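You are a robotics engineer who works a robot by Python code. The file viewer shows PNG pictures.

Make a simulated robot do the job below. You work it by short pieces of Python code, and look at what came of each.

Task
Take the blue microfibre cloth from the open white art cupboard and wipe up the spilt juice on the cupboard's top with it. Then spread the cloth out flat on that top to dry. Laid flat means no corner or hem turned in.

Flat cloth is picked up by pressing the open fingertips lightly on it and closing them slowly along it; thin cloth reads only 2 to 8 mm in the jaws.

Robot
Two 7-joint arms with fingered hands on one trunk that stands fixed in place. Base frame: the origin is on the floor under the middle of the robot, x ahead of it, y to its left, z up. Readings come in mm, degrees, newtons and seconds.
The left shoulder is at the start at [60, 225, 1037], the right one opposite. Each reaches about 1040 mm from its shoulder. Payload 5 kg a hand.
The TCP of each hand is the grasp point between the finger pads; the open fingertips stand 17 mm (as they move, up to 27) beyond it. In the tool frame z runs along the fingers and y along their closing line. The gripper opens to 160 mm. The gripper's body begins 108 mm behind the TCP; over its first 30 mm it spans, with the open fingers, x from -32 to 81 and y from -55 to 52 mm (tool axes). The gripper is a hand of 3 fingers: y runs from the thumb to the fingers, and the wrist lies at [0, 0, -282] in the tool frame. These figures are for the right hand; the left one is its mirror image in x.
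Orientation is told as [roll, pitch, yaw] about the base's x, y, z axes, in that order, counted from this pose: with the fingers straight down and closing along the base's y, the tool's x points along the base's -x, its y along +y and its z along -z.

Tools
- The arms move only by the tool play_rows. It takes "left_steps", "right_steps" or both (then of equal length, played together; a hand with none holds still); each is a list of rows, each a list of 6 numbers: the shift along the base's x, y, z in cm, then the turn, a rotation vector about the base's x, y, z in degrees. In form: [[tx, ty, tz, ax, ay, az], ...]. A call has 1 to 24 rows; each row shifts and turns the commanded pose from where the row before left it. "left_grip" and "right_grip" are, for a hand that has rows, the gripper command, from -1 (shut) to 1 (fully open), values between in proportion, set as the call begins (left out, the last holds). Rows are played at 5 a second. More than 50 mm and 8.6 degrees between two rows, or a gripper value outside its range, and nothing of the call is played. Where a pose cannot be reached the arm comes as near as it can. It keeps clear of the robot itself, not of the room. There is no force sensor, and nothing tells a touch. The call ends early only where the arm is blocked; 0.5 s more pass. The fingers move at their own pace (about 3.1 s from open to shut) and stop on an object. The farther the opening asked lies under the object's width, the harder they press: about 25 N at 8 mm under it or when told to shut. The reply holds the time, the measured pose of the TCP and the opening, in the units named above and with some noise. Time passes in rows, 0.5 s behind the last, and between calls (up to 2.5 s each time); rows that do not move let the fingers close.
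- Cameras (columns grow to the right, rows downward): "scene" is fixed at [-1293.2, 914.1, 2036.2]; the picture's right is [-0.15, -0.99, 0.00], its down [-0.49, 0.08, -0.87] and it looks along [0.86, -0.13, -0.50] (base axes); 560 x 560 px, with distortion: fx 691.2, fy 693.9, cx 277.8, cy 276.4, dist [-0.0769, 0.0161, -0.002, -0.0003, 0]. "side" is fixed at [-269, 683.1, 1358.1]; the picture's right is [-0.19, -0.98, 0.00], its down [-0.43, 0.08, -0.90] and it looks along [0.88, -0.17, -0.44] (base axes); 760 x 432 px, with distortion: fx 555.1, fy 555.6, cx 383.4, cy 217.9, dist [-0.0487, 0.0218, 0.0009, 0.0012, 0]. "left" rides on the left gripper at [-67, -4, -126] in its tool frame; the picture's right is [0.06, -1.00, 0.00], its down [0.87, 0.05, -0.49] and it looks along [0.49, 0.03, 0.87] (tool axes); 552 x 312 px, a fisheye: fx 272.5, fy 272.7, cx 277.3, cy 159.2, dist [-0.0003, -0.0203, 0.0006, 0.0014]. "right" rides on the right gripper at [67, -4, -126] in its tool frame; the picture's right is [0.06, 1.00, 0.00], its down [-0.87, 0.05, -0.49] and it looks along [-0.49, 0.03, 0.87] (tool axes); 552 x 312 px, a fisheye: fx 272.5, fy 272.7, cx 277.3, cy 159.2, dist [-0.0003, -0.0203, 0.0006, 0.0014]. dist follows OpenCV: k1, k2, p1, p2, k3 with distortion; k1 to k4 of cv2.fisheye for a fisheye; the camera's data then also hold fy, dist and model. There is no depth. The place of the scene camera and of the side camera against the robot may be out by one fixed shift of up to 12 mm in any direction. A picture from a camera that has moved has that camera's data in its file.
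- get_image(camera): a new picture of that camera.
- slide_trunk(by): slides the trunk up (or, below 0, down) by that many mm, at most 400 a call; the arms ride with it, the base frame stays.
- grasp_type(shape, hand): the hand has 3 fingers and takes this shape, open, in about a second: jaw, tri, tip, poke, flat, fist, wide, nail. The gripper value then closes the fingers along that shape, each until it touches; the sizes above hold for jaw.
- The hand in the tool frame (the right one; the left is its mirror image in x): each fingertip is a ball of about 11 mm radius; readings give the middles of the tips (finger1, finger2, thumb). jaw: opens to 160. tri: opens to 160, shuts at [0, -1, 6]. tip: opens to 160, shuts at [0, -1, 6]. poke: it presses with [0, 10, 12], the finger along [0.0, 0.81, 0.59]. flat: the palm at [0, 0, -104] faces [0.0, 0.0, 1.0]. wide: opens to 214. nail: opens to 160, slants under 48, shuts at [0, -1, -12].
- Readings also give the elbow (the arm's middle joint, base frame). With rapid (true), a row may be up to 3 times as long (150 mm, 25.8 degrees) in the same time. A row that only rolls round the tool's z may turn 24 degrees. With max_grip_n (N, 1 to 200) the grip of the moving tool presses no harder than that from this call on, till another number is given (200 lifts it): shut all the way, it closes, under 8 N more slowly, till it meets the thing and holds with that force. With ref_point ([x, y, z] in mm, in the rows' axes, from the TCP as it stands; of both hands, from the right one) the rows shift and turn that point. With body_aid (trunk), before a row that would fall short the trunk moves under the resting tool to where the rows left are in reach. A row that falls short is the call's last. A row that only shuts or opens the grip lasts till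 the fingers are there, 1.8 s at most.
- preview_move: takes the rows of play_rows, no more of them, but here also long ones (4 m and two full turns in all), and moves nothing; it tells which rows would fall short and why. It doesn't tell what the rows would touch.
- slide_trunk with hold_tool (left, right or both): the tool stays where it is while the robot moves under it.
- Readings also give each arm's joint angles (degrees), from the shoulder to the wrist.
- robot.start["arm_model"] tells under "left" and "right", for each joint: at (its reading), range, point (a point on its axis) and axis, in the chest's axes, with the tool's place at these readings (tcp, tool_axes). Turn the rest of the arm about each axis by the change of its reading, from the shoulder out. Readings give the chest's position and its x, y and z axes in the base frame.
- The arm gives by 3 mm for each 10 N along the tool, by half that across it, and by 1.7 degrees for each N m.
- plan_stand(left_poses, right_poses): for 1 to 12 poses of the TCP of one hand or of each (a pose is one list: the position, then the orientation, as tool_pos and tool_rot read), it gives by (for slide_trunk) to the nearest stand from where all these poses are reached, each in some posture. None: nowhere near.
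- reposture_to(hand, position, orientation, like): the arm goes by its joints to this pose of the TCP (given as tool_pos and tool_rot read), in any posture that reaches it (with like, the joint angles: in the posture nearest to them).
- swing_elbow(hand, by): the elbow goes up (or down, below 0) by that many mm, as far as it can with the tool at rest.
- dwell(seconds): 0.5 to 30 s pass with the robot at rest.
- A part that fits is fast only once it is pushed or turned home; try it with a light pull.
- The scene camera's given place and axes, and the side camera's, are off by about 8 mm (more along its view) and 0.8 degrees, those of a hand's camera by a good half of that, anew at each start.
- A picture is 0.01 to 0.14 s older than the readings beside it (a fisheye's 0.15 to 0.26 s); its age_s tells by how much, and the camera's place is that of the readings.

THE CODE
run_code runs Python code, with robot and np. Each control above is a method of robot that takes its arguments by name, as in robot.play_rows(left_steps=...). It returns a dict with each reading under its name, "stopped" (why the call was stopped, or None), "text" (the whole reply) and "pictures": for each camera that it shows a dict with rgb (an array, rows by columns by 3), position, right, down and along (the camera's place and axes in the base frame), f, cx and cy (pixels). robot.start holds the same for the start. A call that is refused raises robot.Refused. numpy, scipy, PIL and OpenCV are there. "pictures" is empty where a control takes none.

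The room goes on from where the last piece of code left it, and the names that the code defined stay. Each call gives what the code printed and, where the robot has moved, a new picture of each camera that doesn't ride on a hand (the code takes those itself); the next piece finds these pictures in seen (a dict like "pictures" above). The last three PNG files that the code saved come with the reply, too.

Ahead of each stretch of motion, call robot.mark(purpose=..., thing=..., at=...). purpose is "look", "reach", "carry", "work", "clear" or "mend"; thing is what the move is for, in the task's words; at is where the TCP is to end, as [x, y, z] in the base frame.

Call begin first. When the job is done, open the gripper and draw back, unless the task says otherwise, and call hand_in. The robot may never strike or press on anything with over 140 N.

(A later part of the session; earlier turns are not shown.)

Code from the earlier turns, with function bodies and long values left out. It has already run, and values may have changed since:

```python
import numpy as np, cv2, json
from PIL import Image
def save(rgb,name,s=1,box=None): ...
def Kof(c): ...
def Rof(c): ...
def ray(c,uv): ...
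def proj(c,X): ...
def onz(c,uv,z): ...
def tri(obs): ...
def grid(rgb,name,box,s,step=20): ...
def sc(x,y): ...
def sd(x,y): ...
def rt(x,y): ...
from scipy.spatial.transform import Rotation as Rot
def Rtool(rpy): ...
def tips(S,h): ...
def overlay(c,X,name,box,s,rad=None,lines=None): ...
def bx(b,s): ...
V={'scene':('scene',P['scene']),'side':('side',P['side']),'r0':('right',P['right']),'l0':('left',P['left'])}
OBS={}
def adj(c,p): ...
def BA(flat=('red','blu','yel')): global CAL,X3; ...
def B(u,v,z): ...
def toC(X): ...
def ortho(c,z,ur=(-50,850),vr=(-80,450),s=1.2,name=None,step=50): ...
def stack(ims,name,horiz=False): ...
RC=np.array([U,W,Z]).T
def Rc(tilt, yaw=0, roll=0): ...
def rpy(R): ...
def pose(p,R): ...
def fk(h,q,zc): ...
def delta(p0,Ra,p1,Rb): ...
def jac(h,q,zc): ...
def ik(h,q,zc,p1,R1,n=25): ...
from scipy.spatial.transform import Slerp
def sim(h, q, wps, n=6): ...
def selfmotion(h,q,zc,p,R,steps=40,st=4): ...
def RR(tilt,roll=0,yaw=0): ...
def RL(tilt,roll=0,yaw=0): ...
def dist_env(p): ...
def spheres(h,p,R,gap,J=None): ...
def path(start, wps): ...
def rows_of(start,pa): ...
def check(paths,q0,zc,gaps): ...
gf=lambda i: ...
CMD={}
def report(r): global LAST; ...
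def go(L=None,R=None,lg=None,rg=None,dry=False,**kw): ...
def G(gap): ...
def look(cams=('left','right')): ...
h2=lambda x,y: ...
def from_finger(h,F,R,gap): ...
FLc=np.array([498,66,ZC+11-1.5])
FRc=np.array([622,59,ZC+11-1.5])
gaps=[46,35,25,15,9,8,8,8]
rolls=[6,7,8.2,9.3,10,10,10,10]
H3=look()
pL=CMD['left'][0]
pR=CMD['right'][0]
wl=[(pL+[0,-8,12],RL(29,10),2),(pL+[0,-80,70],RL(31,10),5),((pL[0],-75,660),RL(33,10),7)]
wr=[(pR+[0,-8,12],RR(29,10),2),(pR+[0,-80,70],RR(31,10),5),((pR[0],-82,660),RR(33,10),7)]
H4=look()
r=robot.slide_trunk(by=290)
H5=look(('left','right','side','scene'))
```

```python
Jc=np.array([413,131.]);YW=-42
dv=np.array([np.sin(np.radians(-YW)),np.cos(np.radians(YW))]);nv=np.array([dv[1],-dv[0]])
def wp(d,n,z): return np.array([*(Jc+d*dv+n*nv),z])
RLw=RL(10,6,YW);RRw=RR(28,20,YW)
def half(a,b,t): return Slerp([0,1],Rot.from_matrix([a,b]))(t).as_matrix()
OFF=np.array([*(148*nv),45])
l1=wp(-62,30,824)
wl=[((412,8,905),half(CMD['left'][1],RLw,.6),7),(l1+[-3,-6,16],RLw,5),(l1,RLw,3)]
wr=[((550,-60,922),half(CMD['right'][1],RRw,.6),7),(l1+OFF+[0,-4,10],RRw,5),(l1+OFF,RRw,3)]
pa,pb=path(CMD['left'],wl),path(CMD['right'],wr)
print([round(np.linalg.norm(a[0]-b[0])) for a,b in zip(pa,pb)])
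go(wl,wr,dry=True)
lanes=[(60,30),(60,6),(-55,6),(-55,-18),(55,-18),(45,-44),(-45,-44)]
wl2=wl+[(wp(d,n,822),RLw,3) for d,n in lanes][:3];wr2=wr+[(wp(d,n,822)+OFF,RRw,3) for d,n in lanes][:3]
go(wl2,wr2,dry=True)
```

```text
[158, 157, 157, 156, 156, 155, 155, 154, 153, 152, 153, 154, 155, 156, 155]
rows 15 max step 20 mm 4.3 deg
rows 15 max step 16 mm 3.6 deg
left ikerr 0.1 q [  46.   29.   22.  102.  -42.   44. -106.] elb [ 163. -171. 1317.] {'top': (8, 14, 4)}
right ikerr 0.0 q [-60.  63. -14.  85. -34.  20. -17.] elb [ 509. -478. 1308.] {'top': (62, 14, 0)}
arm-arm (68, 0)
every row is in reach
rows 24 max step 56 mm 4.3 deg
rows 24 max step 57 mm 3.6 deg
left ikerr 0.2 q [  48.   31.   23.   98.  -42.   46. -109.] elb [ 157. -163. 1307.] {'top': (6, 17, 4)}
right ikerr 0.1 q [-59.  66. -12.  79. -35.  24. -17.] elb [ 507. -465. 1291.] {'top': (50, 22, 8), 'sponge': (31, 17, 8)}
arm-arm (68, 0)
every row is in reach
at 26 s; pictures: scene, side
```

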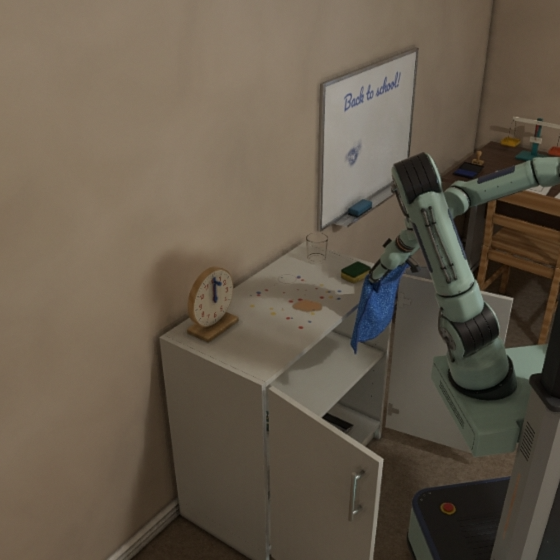

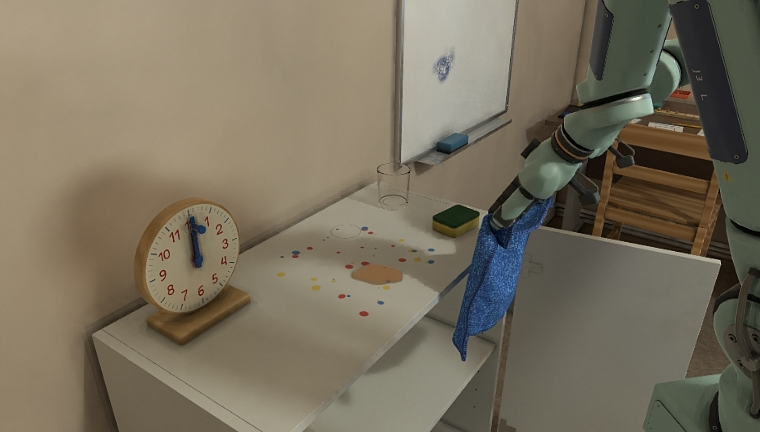

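```python
l1=wp(-62,28,826)
wl=[((412,8,905),half(CMD['left'][1],RLw,.6),7),(l1+[-3,-6,16],RLw,5),(l1,RLw,3)]
wr=[((550,-60,922),half(CMD['right'][1],RRw,.6),7),(l1+OFF+[0,-4,10],RRw,5),(l1+OFF,RRw,3)]
robot.mark(purpose='carry',thing='blue microfibre cloth to the spilt juice',at=B(*l1).tolist())
r=go(wl,wr)
def views(box_side=(250,120,560,400)):
    global H
    H=look(('left','right','side','scene'))
    save(H['left']['rgb'],'left.png',2);save(H['right']['rgb'],'right.png',2)
    a=Image.fromarray(H['side']['rgb']).crop(box_side);a=a.resize((a.width*3,a.height*3),Image.LANCZOS)
    b=Image.fromarray(H['scene']['rgb']).crop((220,200,400,410));b=b.resize((b.width*4,b.height*4),Image.LANCZOS)
    stack([a,b],'z.png',True)
views()
```

```text
rows 15 max step 20 mm 4.3 deg
rows 15 max step 17 mm 3.6 deg
t 30.0 stopped None chest [0.3, -0.2, 1058.6]
left [392.3  67.3 827.7] err [0.  1.1 1.7] rot [ 0.1  0.2 -0. ] gap 0.3 q [45.9, 28.9, 20.9, 102.0, -40.8, 43.8, -106.8] elb [ 164.1 -171.9 1318.8]
   tips [[390.2, 51.0, 819.5], [410.2, 73.2, 823.0], [386.0, 75.7, 822.2]]
right [502.  -32.2 869.1] err [-0.3  0.6 -1.9] rot [ 0.2 -0.3  0. ] gap 0.2 q [-60.1, 63.0, -14.4, 85.1, -34.1, 20.4, -16.3] elb [ 504.2 -479.8 1305.8]
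   tips [[485.2, -31.0, 860.7], [509.3, -15.5, 871.3], [509.8, -35.8, 860.9]]
at 31 s; pictures: scene, side, left.png, right.png, z.png
```

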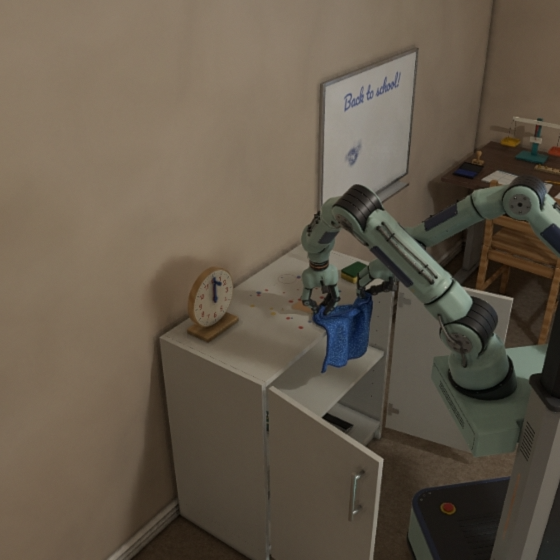

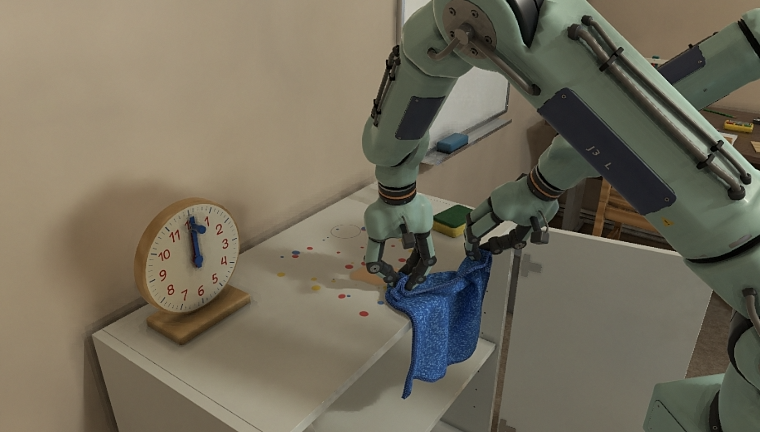

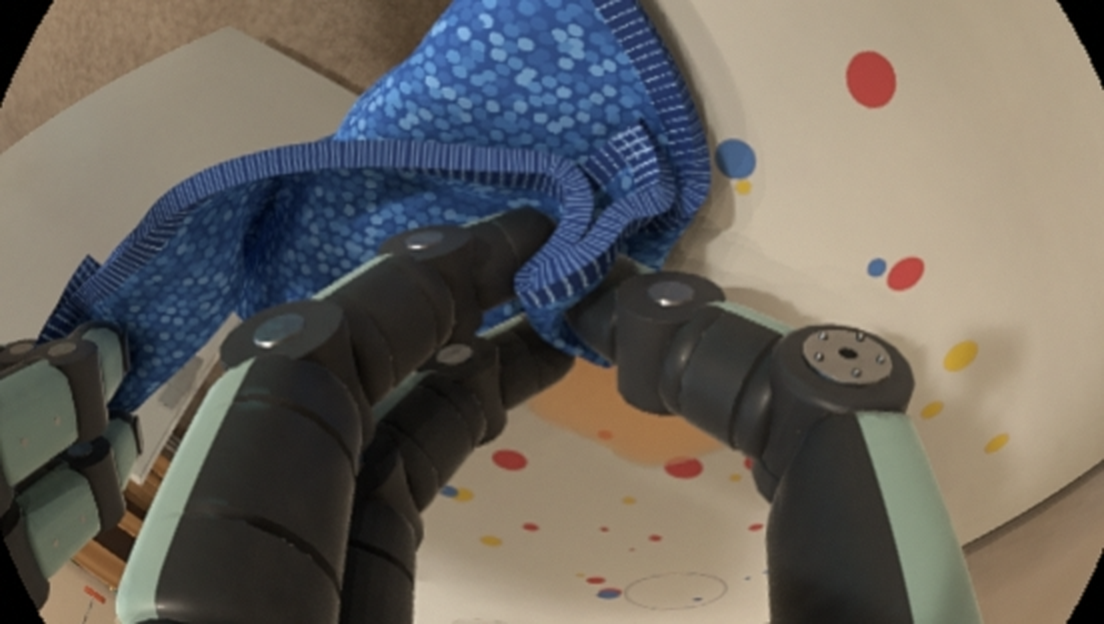

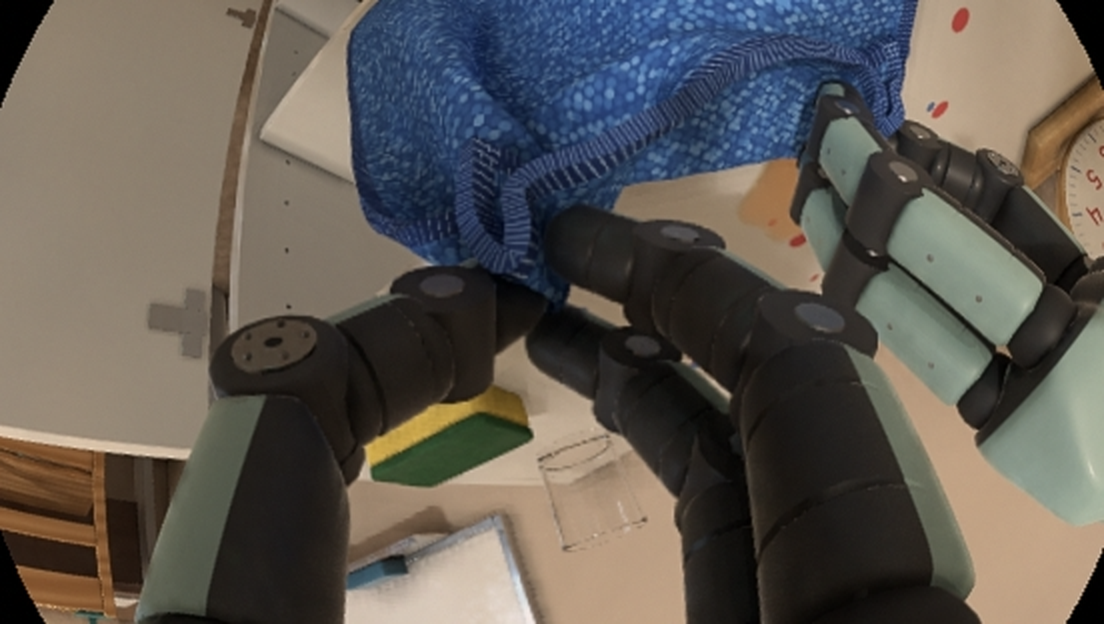

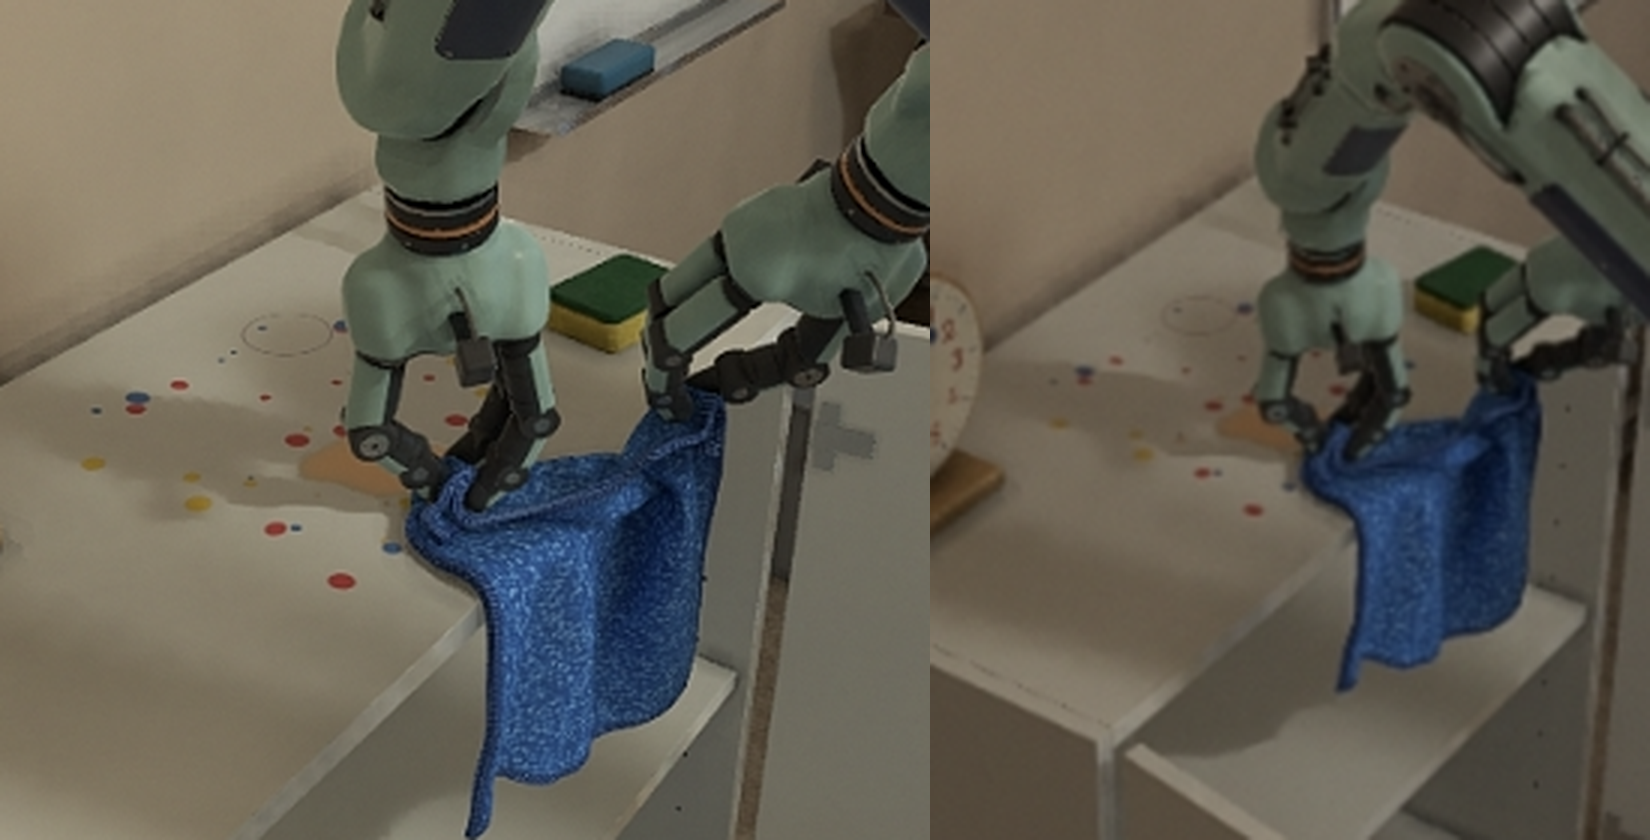

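```python
V['l6']=('left',H['left']['raw'])
for k,u in (('red1',(871,80)),('blue1',(736,159)),('red2',(905,273)),('yel1',(960,356)),('red4',(510,460)),('blue3',(609,594)),('red5',(596,581)),('yel2',(997,444))):
    OBS[k].append(('l6',h2(*u),.5))
BA()
ZW=823
def wipe_wps(lst):
    return [(wp(d,n,z),RLw,k) for d,n,z,k in lst],[(wp(d,n,z)+OFF,RRw,k) for d,n,z,k in lst]
wl,wr=wipe_wps([(-52,28,ZW,2),(58,28,ZW,7),(62,6,ZW,2),(-58,4,ZW,7)])
robot.mark(purpose='work',thing='wipe up the spilt juice with the cloth',at=B(*wl[-1][0]).tolist())
r=go(wl,wr)
views()
```

```text
rms 24.623216268870234 ztop 800.0786321511318 1.3415710914301835
scene [4.26, 5.55, 17.4, -0.16, 0.22, -0.29]
side [-4.29, 1.08, 4.49, 0.01, -0.42, 0.42]
left [-3.79, 0.32, 6.56, -0.89, 0.0, 0.26]
right [3.52, 1.54, 0.33, 0.16, -0.24, 0.15]
red1 [497.4 568.7 800.1] [1.  1.  1.4]
blue1 [525.  534.6 800.1] [1.1 0.8 1.4]
red2 [555.7 599.  800.1] [1.2 1.1 1.4]
yel1 [589.6 641.9 800.1] [1.5 1.3 1.4]
red3 [654.6 572.5 800.1] [1.7 1.3 1.4]
red4 [661.8 466.7 800. ] [1.6 0.9 1.4]
blue2 [645.9 411.  800. ] [1.5 1.1 1.4]
blue3 [737.  669.5 800.1] [9.6 2.2 1.4]
red5 [745.6 640.4 800.1] [4.8 2.2 1.4]
yel2 [645.9 703.8 800.1] [1.9 1.5 1.4]
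clothFR [768.8 238.4 452.3] [2.  1.  1.9]
clothFL [540.3 465.3 453. ] [1.1 1.6 1.8]
topFR [798.1 162.1 796.2] [3.6 2.  3.5]
shelfFR [781.  187.9 456.3] [5.1 2.8 5.9]
doorL_tip_in [-90.3 468.  790.8] [4.1 2.7 4.2]
doorL_tip_out [-101.9  481.3  792.5] [4.2 2.8 4.3]
clockFLtop [459.2 858.7 819. ] [3.3 2.8 3.3]
doorR_tip_in [ 542.4 -166.6  797.4] [2.4 2.5 3.1]
rows 18 max step 30 mm 0.0 deg
rows 18 max step 30 mm 0.0 deg
t 34.9 stopped None chest [-0.5, -0.9, 1056.9]
left [377.3  87.3 826.2] err [0.1 2.1 3.2] rot [ 0.5 -0.  -0. ] gap 0.3 q [48.3, 30.2, 22.1, 98.5, -40.9, 45.9, -110.4] elb [ 157.2 -166.4 1311.3]
   tips [[375.1, 71.1, 817.9], [395.1, 93.2, 821.6], [371.0, 95.7, 820.7]]
right [489.6 -15.1 867.5] err [ 2.4 -1.3 -0.5] rot [-0.2 -0.2 -0. ] gap 0.2 q [-59.1, 65.4, -12.1, 79.8, -35.5, 24.7, -17.7] elb [ 504.9 -470.9 1293.1]
   tips [[472.7, -13.9, 859.1], [497.0, 0.4, 870.4], [497.3, -18.8, 859.3]]
at 35 s; pictures: scene, side, left.png, right.png, z.png
```

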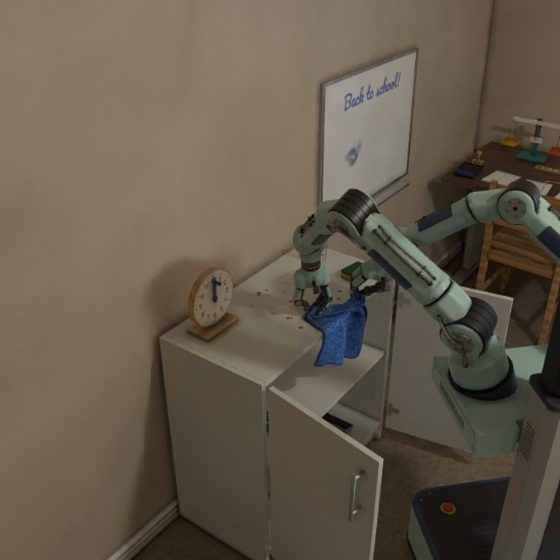

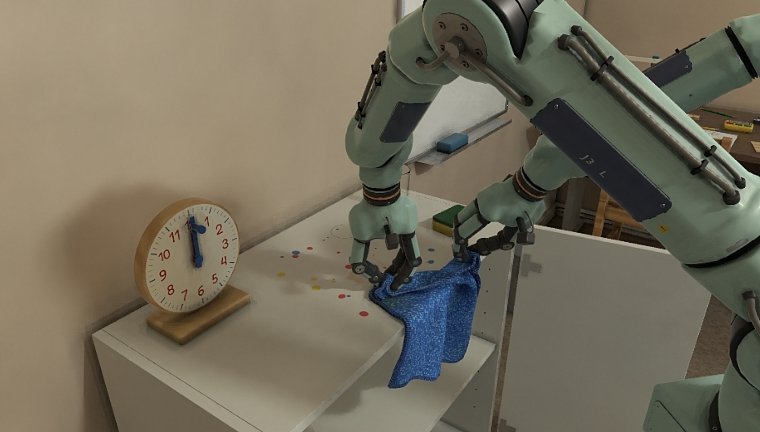

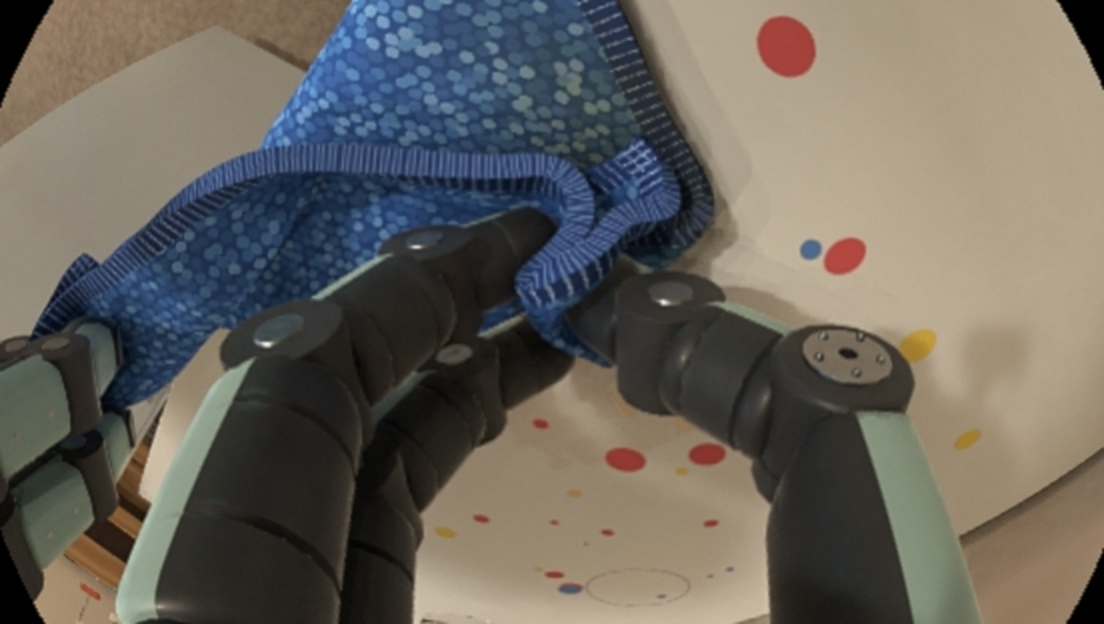

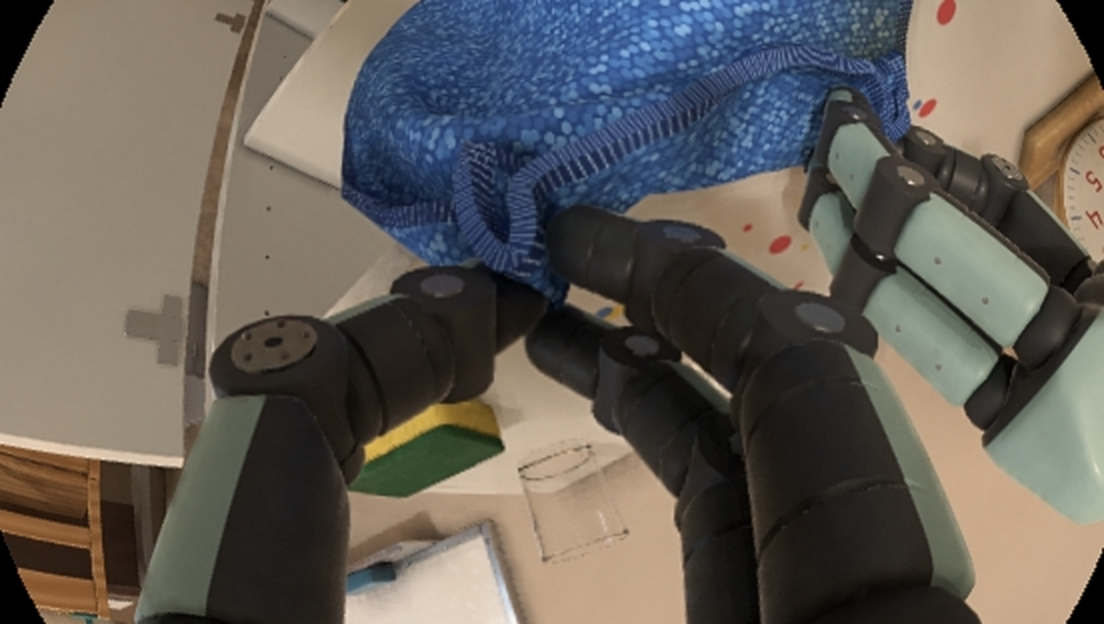

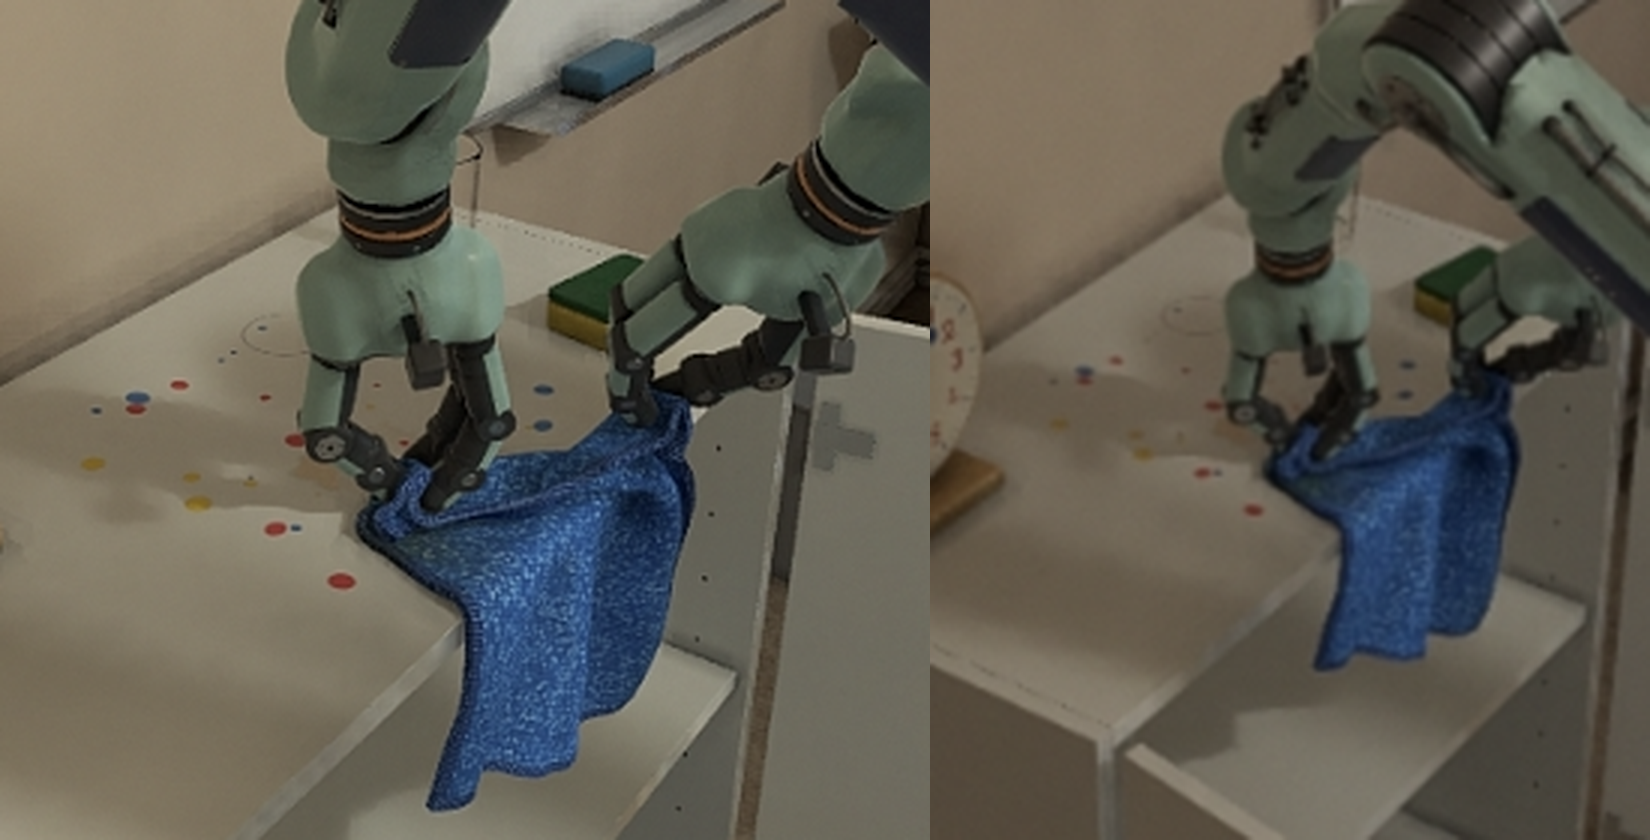

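```python
OBS['blue3'].pop();OBS['red5'].pop()
BA()
H=look(('left','right','side','scene'))
def top(cs,name,ur=(320,520),vr=(40,240),s=3,z=800):
    stack([ortho(H[c],z,ur,vr,s,step=20) for c in cs],name,True)
top(('left','side','right'),'a.png')
```

```text
rms 0.4082492733170716 ztop 799.4472494459811 1.2056422004587184
scene [3.4, 4.28, 14.59, -0.13, 0.23, -0.3]
side [-2.33, 0.22, 2.31, 0.05, -0.27, 0.42]
left [-3.03, -1.78, 6.91, -0.14, 0.24, -0.14]
right [3.58, 1.35, 0.8, 0.21, -0.25, 0.11]
red1 [498.2 569.1 799.4] [1.  0.9 1.2]
blue1 [525.7 534.9 799.5] [1.  0.8 1.2]
red2 [556.9 599.5 799.4] [1.2 1.  1.2]
yel1 [591.5 642.7 799.5] [1.3 1.2 1.2]
red3 [655.5 573.4 799.5] [1.6 1.2 1.2]
red4 [663.5 466.2 799.4] [1.5 0.8 1.2]
blue2 [646.7 411.6 799.4] [1.5 1.1 1.2]
blue3 [729.1 672.7 799.4] [1.9 1.5 1.2]
red5 [741.9 643.6 799.5] [1.9 1.5 1.2]
yel2 [648.8 705.1 799.5] [1.6 1.4 1.2]
clothFR [768.7 238.6 452.1] [2.  1.  1.9]
clothFL [541.2 466.  453.7] [1.  1.6 1.5]
topFR [799.1 162.5 795.4] [3.6 2.  3.5]
shelfFR [782.4 188.5 454.6] [5.1 2.8 5.8]
doorL_tip_in [-95.  471.3 795.1] [3.6 2.5 3.3]
doorL_tip_out [-106.6  484.6  796.8] [3.6 2.5 3.4]
clockFLtop [460.7 860.3 817.3] [3.2 2.7 3.2]
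doorR_tip_in [ 542.8 -166.2  797.1] [2.3 2.5 3.1]
at 38 s; pictures: a.png
```

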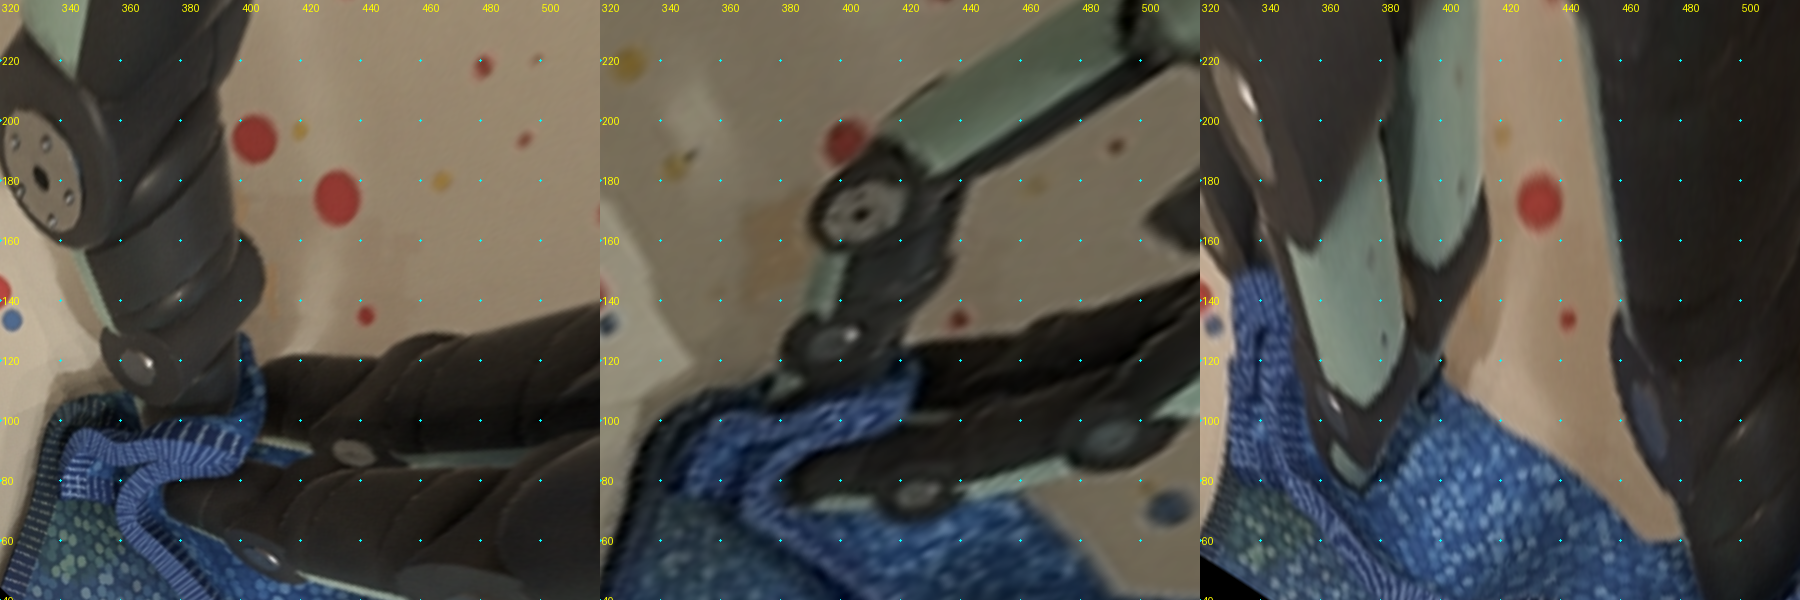

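```python
OFF=np.array([*(150*nv),18])
ZW=822
wl,wr=wipe_wps([(-48,-24,ZW,2),(72,-26,ZW,8),(70,-52,ZW,2),(-60,-52,ZW,8)])
go(wl,wr,dry=True)
robot.mark(purpose='work',thing='wipe up the spilt juice with the cloth',at=B(*wl[-1][0]).tolist())
r=go(wl,wr)
views()
top(('left','side','right'),'a.png')
```

```text
rows 20 max step 28 mm 0.0 deg
rows 20 max step 28 mm 0.0 deg
left ikerr 0.2 q [  53.   33.   23.   92.  -40.   51. -119.] elb [ 139. -158. 1292.] {'top': (6, 1, 4), 'clock': (69, 16, 13)}
right ikerr 0.1 q [-60.  74. -10.  68. -37.  30. -17.] elb [ 483. -440. 1243.] {'top': (23, 19, 8), 'sponge': (51, 9, 9)}
arm-arm (70, 1)
every row is in reach
rows 20 max step 28 mm 0.0 deg
rows 20 max step 28 mm 0.0 deg
t 45.4 stopped None chest [-0.0, -0.4, 1056.2]
left [335.4 123.5 825.3] err [1.2 2.3 3.3] rot [ 0.5 -0.2  0.1] gap 0.3 q [52.3, 31.9, 21.9, 92.2, -38.6, 49.8, -119.8] elb [ 141.5 -160.7 1296.6]
   tips [[333.3, 107.3, 817.0], [353.3, 129.4, 820.7], [329.1, 131.9, 819.8]]
right [447.3  22.6 841.3] err [1.6 1.7 1.3] rot [-0.1 -0.3  0.1] gap 0.2 q [-60.0, 74.0, -10.3, 67.5, -36.6, 30.1, -17.6] elb [ 480.2 -442.3 1245.5]
   tips [[430.5, 23.7, 832.8], [454.7, 38.1, 844.3], [455.1, 18.9, 833.2]]
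at 46 s; pictures: scene, side, right.png, z.png, a.png
```

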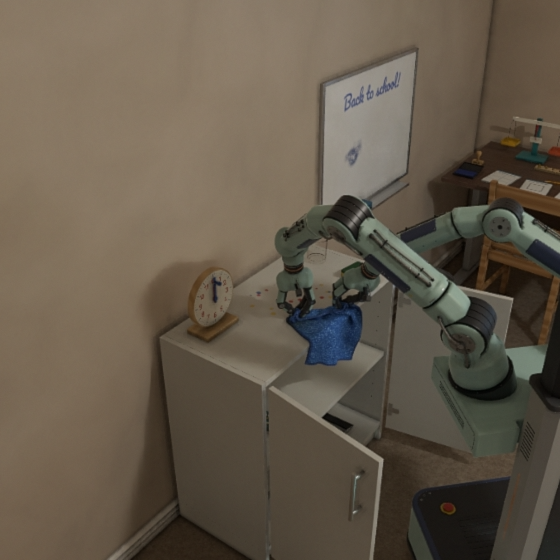

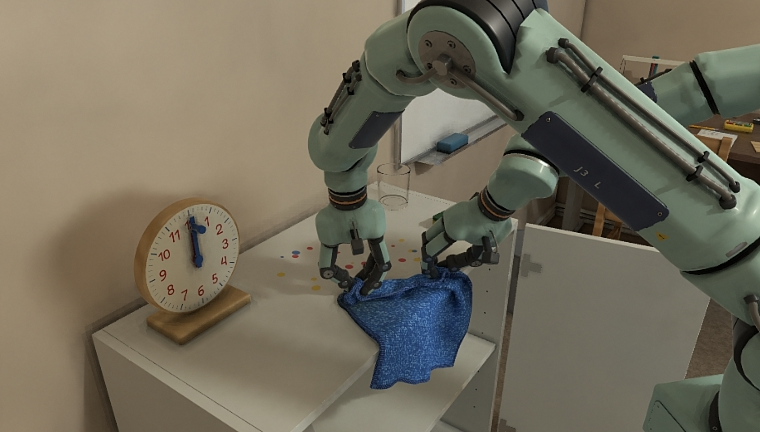

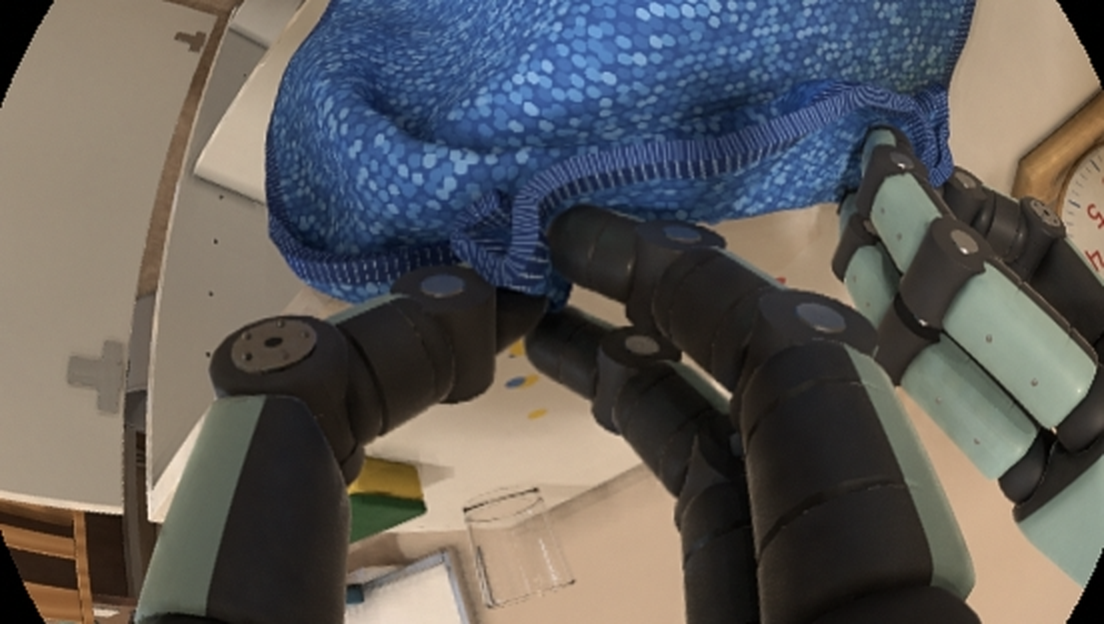

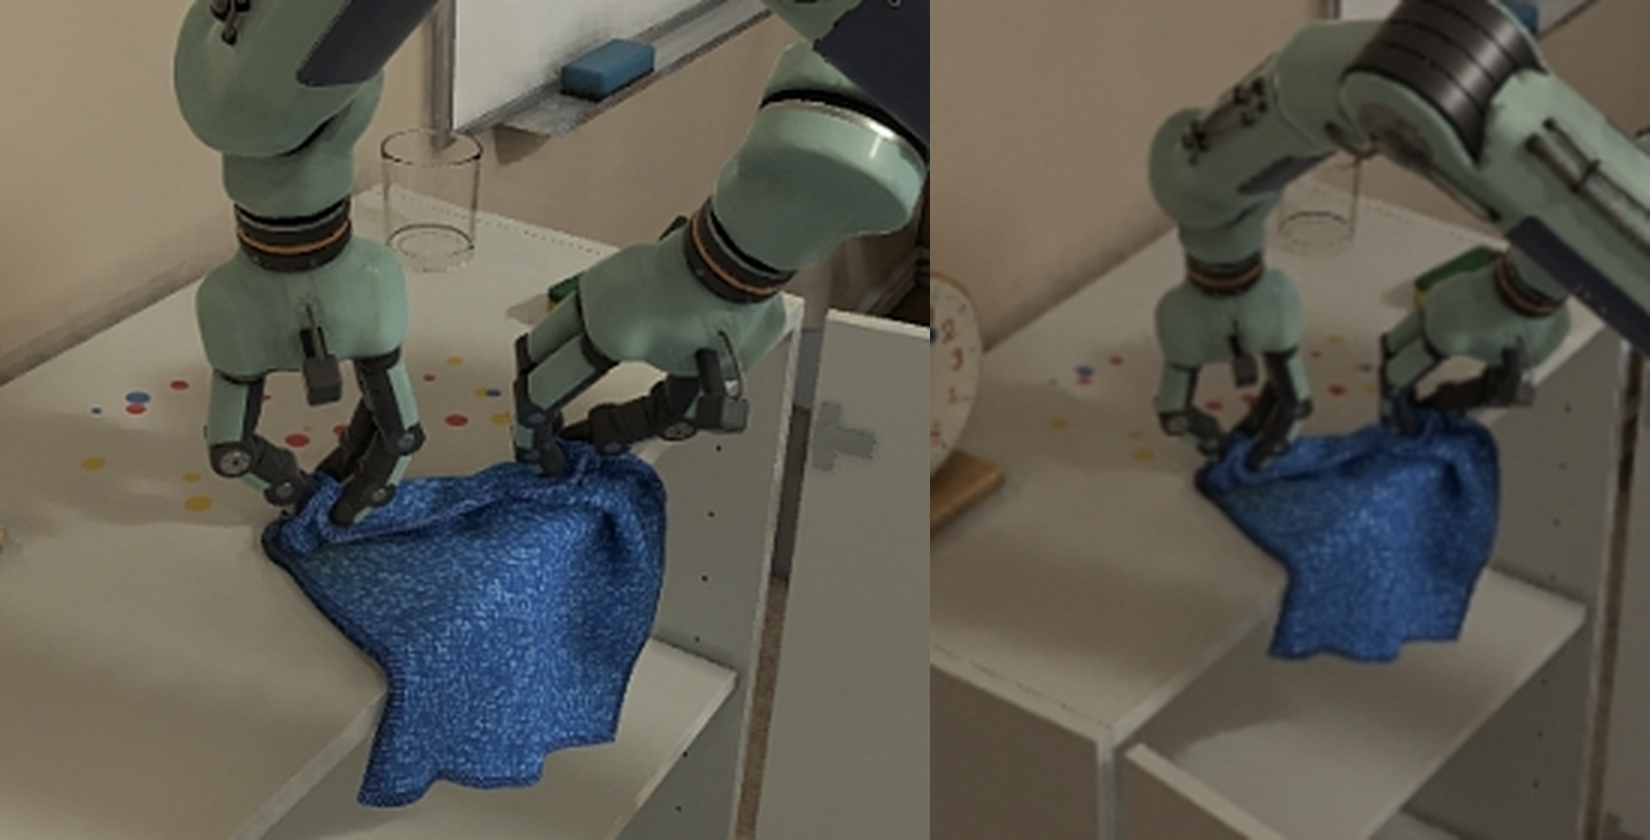

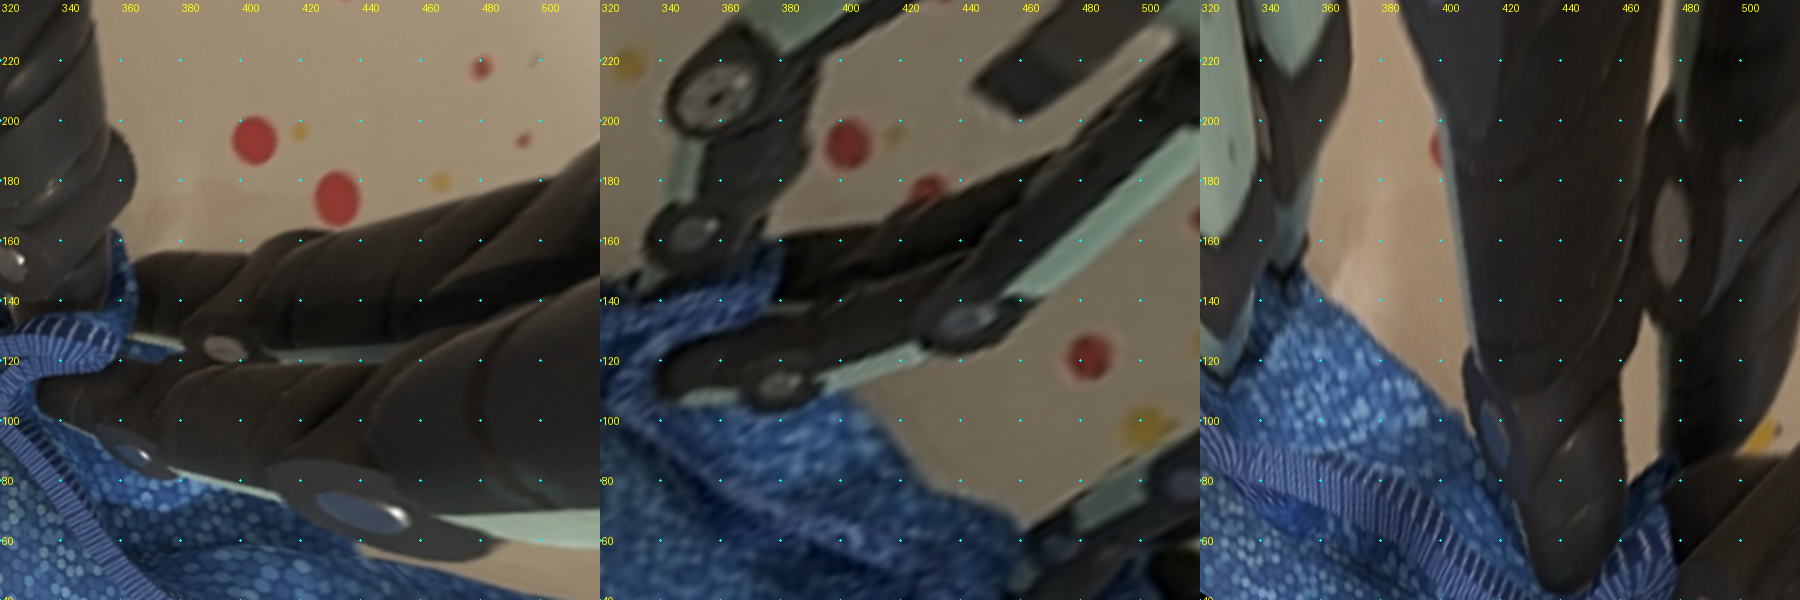

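```python
def avg(c,n=6):
    ps=[look((c,))[c] for i in range(n)]
    p=dict(ps[0]);p['rgb']=np.mean([x['rgb'].astype(float) for x in ps],0).round().astype(np.uint8);return p
def chroma(im,lo=None,span=0.12):
    a=cv2.GaussianBlur(np.array(im).astype(float),(0,0),2)+1
    c=np.log(a[...,0]/a[...,2])
    m=np.median(c[(a.mean(2)>80)&(c>0)]) if lo is None else lo
    return Image.fromarray(np.clip(128+(c-m)/span*128,0,255).astype(np.uint8)).convert('RGB')
A={c:avg(c) for c in('left','side','right')}
ims=[ortho(A[c],799.5,(320,520),(40,240),3,step=20) for c in A]
stack([chroma(i) for i in ims],'b.png',True)
stack(ims,'a.png',True)
save(A['left']['rgb'],'left.png',4,(180,130,420,290))
```

```text
at 51 s; pictures: b.png, a.png, left.png
```

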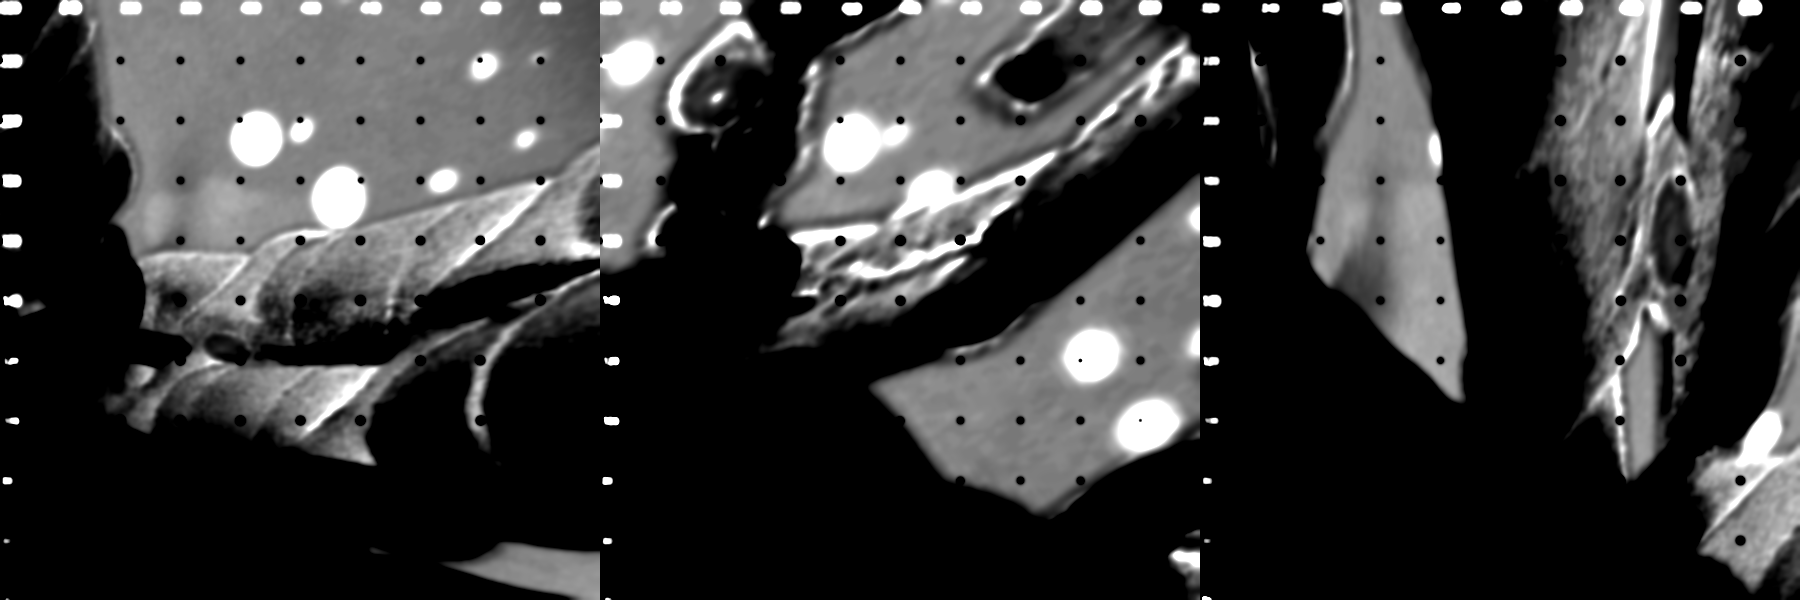

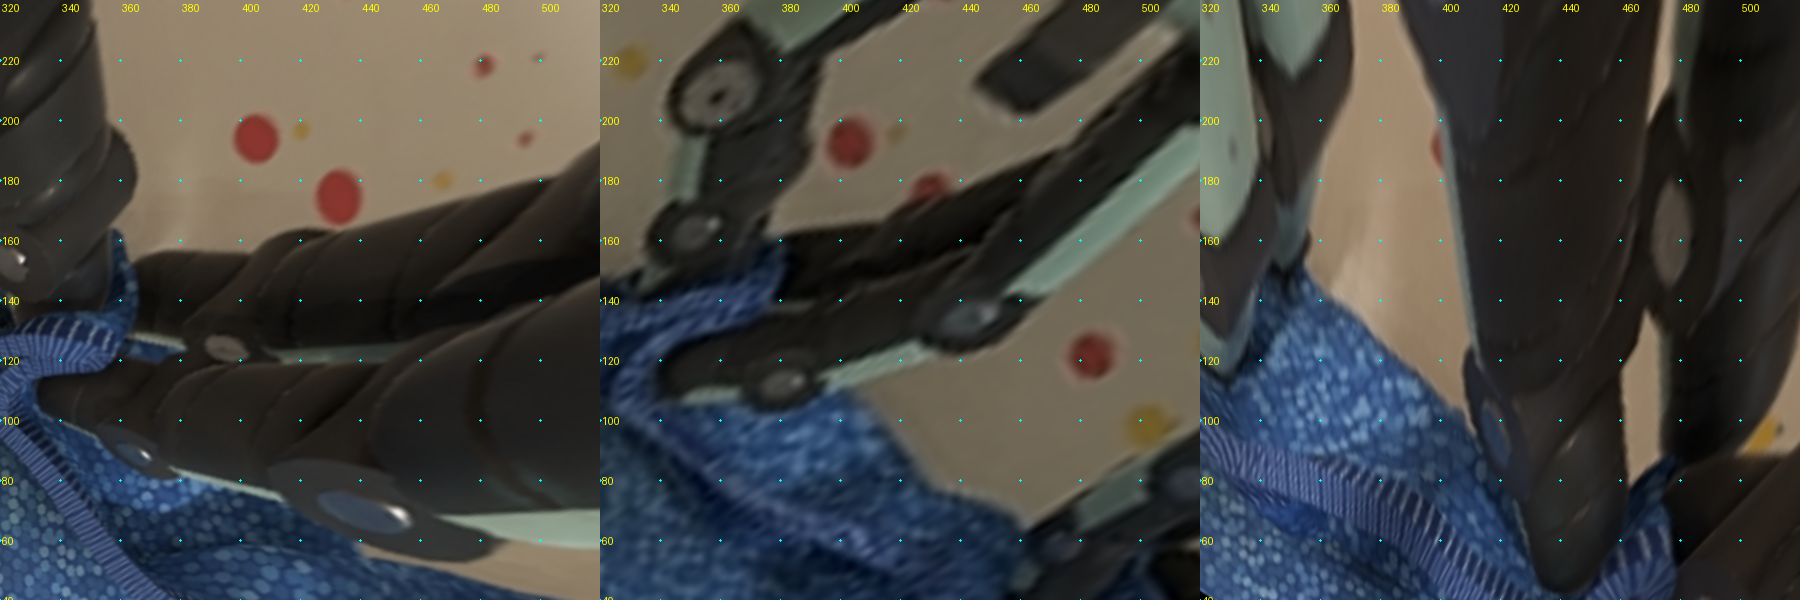

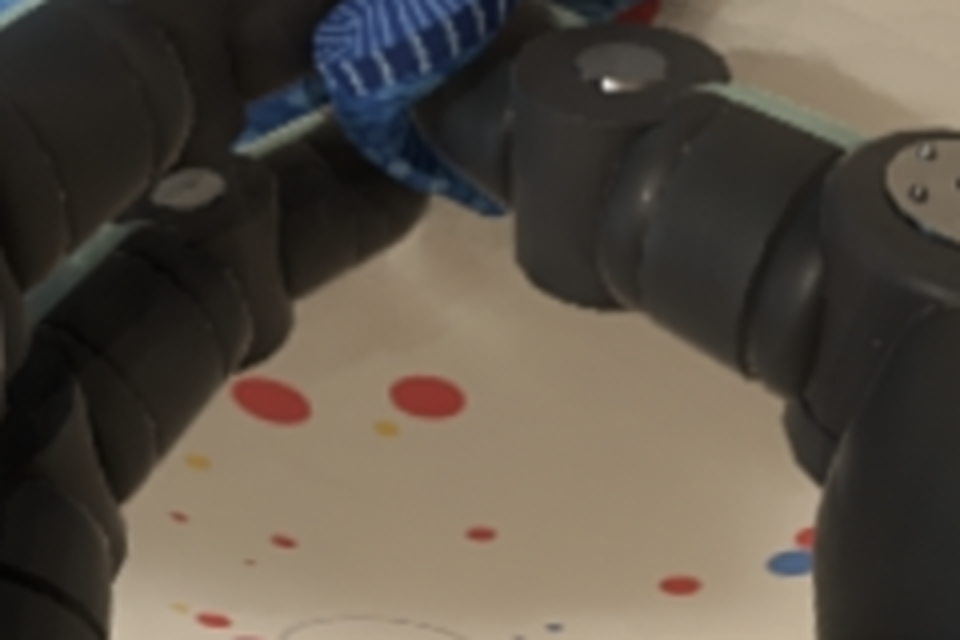

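```python
cs=adj(H5['side']['raw'],CAL['side']);cc=adj(H5['scene']['raw'],CAL['scene'])
X,e=tri([(cs,(466,361.5)),(cc,(356.3,354))]);print('bottom left corner when TCP at (481,-75,951):',toC(X),e)
for u in (400,420,440):
    o,d=ray(cs,(466,361.5));oc=toC(o);dc=RC.T@d;print(u,oc+dc*(u-oc[0])/dc[0])
wl=[((372,192,822),RLw,5),((385,218,838),RL(25,8,-34),3),((366,222,970),RL(52,10,-18),7),((352,212,1135),RL(74,10,-8),9)]
wr=[((486,94,842),RR(36,20,-36),5),((512,134,862),RR(50,16,-24),3),((516,186,975),RR(68,12,-10),7),((510,212,1135),RR(78,10,2),9)]
pa,pb=path(CMD['left'],wl),path(CMD['right'],wr)
print([round(np.linalg.norm(a[0]-b[0])) for a,b in zip(pa,pb)])
go(wl,wr,dry=True)
```

```text
bottom left corner when TCP at (481,-75,951): [395.2 -72.8 698.5] [0.4, 0.4]
400 [400.  -70.5 693.6]
420 [420.  -62.  675.4]
440 [440.  -53.6 657.2]
[151, 151, 151, 152, 152, 153, 155, 154, 151, 150, 150, 150, 152, 153, 154, 155, 156, 157, 157, 158, 158, 158, 158, 158]
rows 24 max step 23 mm 6.0 deg
rows 24 max step 20 mm 5.3 deg
left ikerr 0.1 q [  13.    6.  -15.  119.   27.  -36. -100.] elb [ 165. -309. 1419.] {'top': (6, 0, 4), 'clock': (65, 7, 13)}
right ikerr 0.2 q [-45.  78.   8.  36. -64.   7. -41.] elb [ 566. -417. 1200.] {'top': (23, 0, 8)}
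arm-arm (64, 10)
every row is in reach
at 53 s; pictures: scene, side
```

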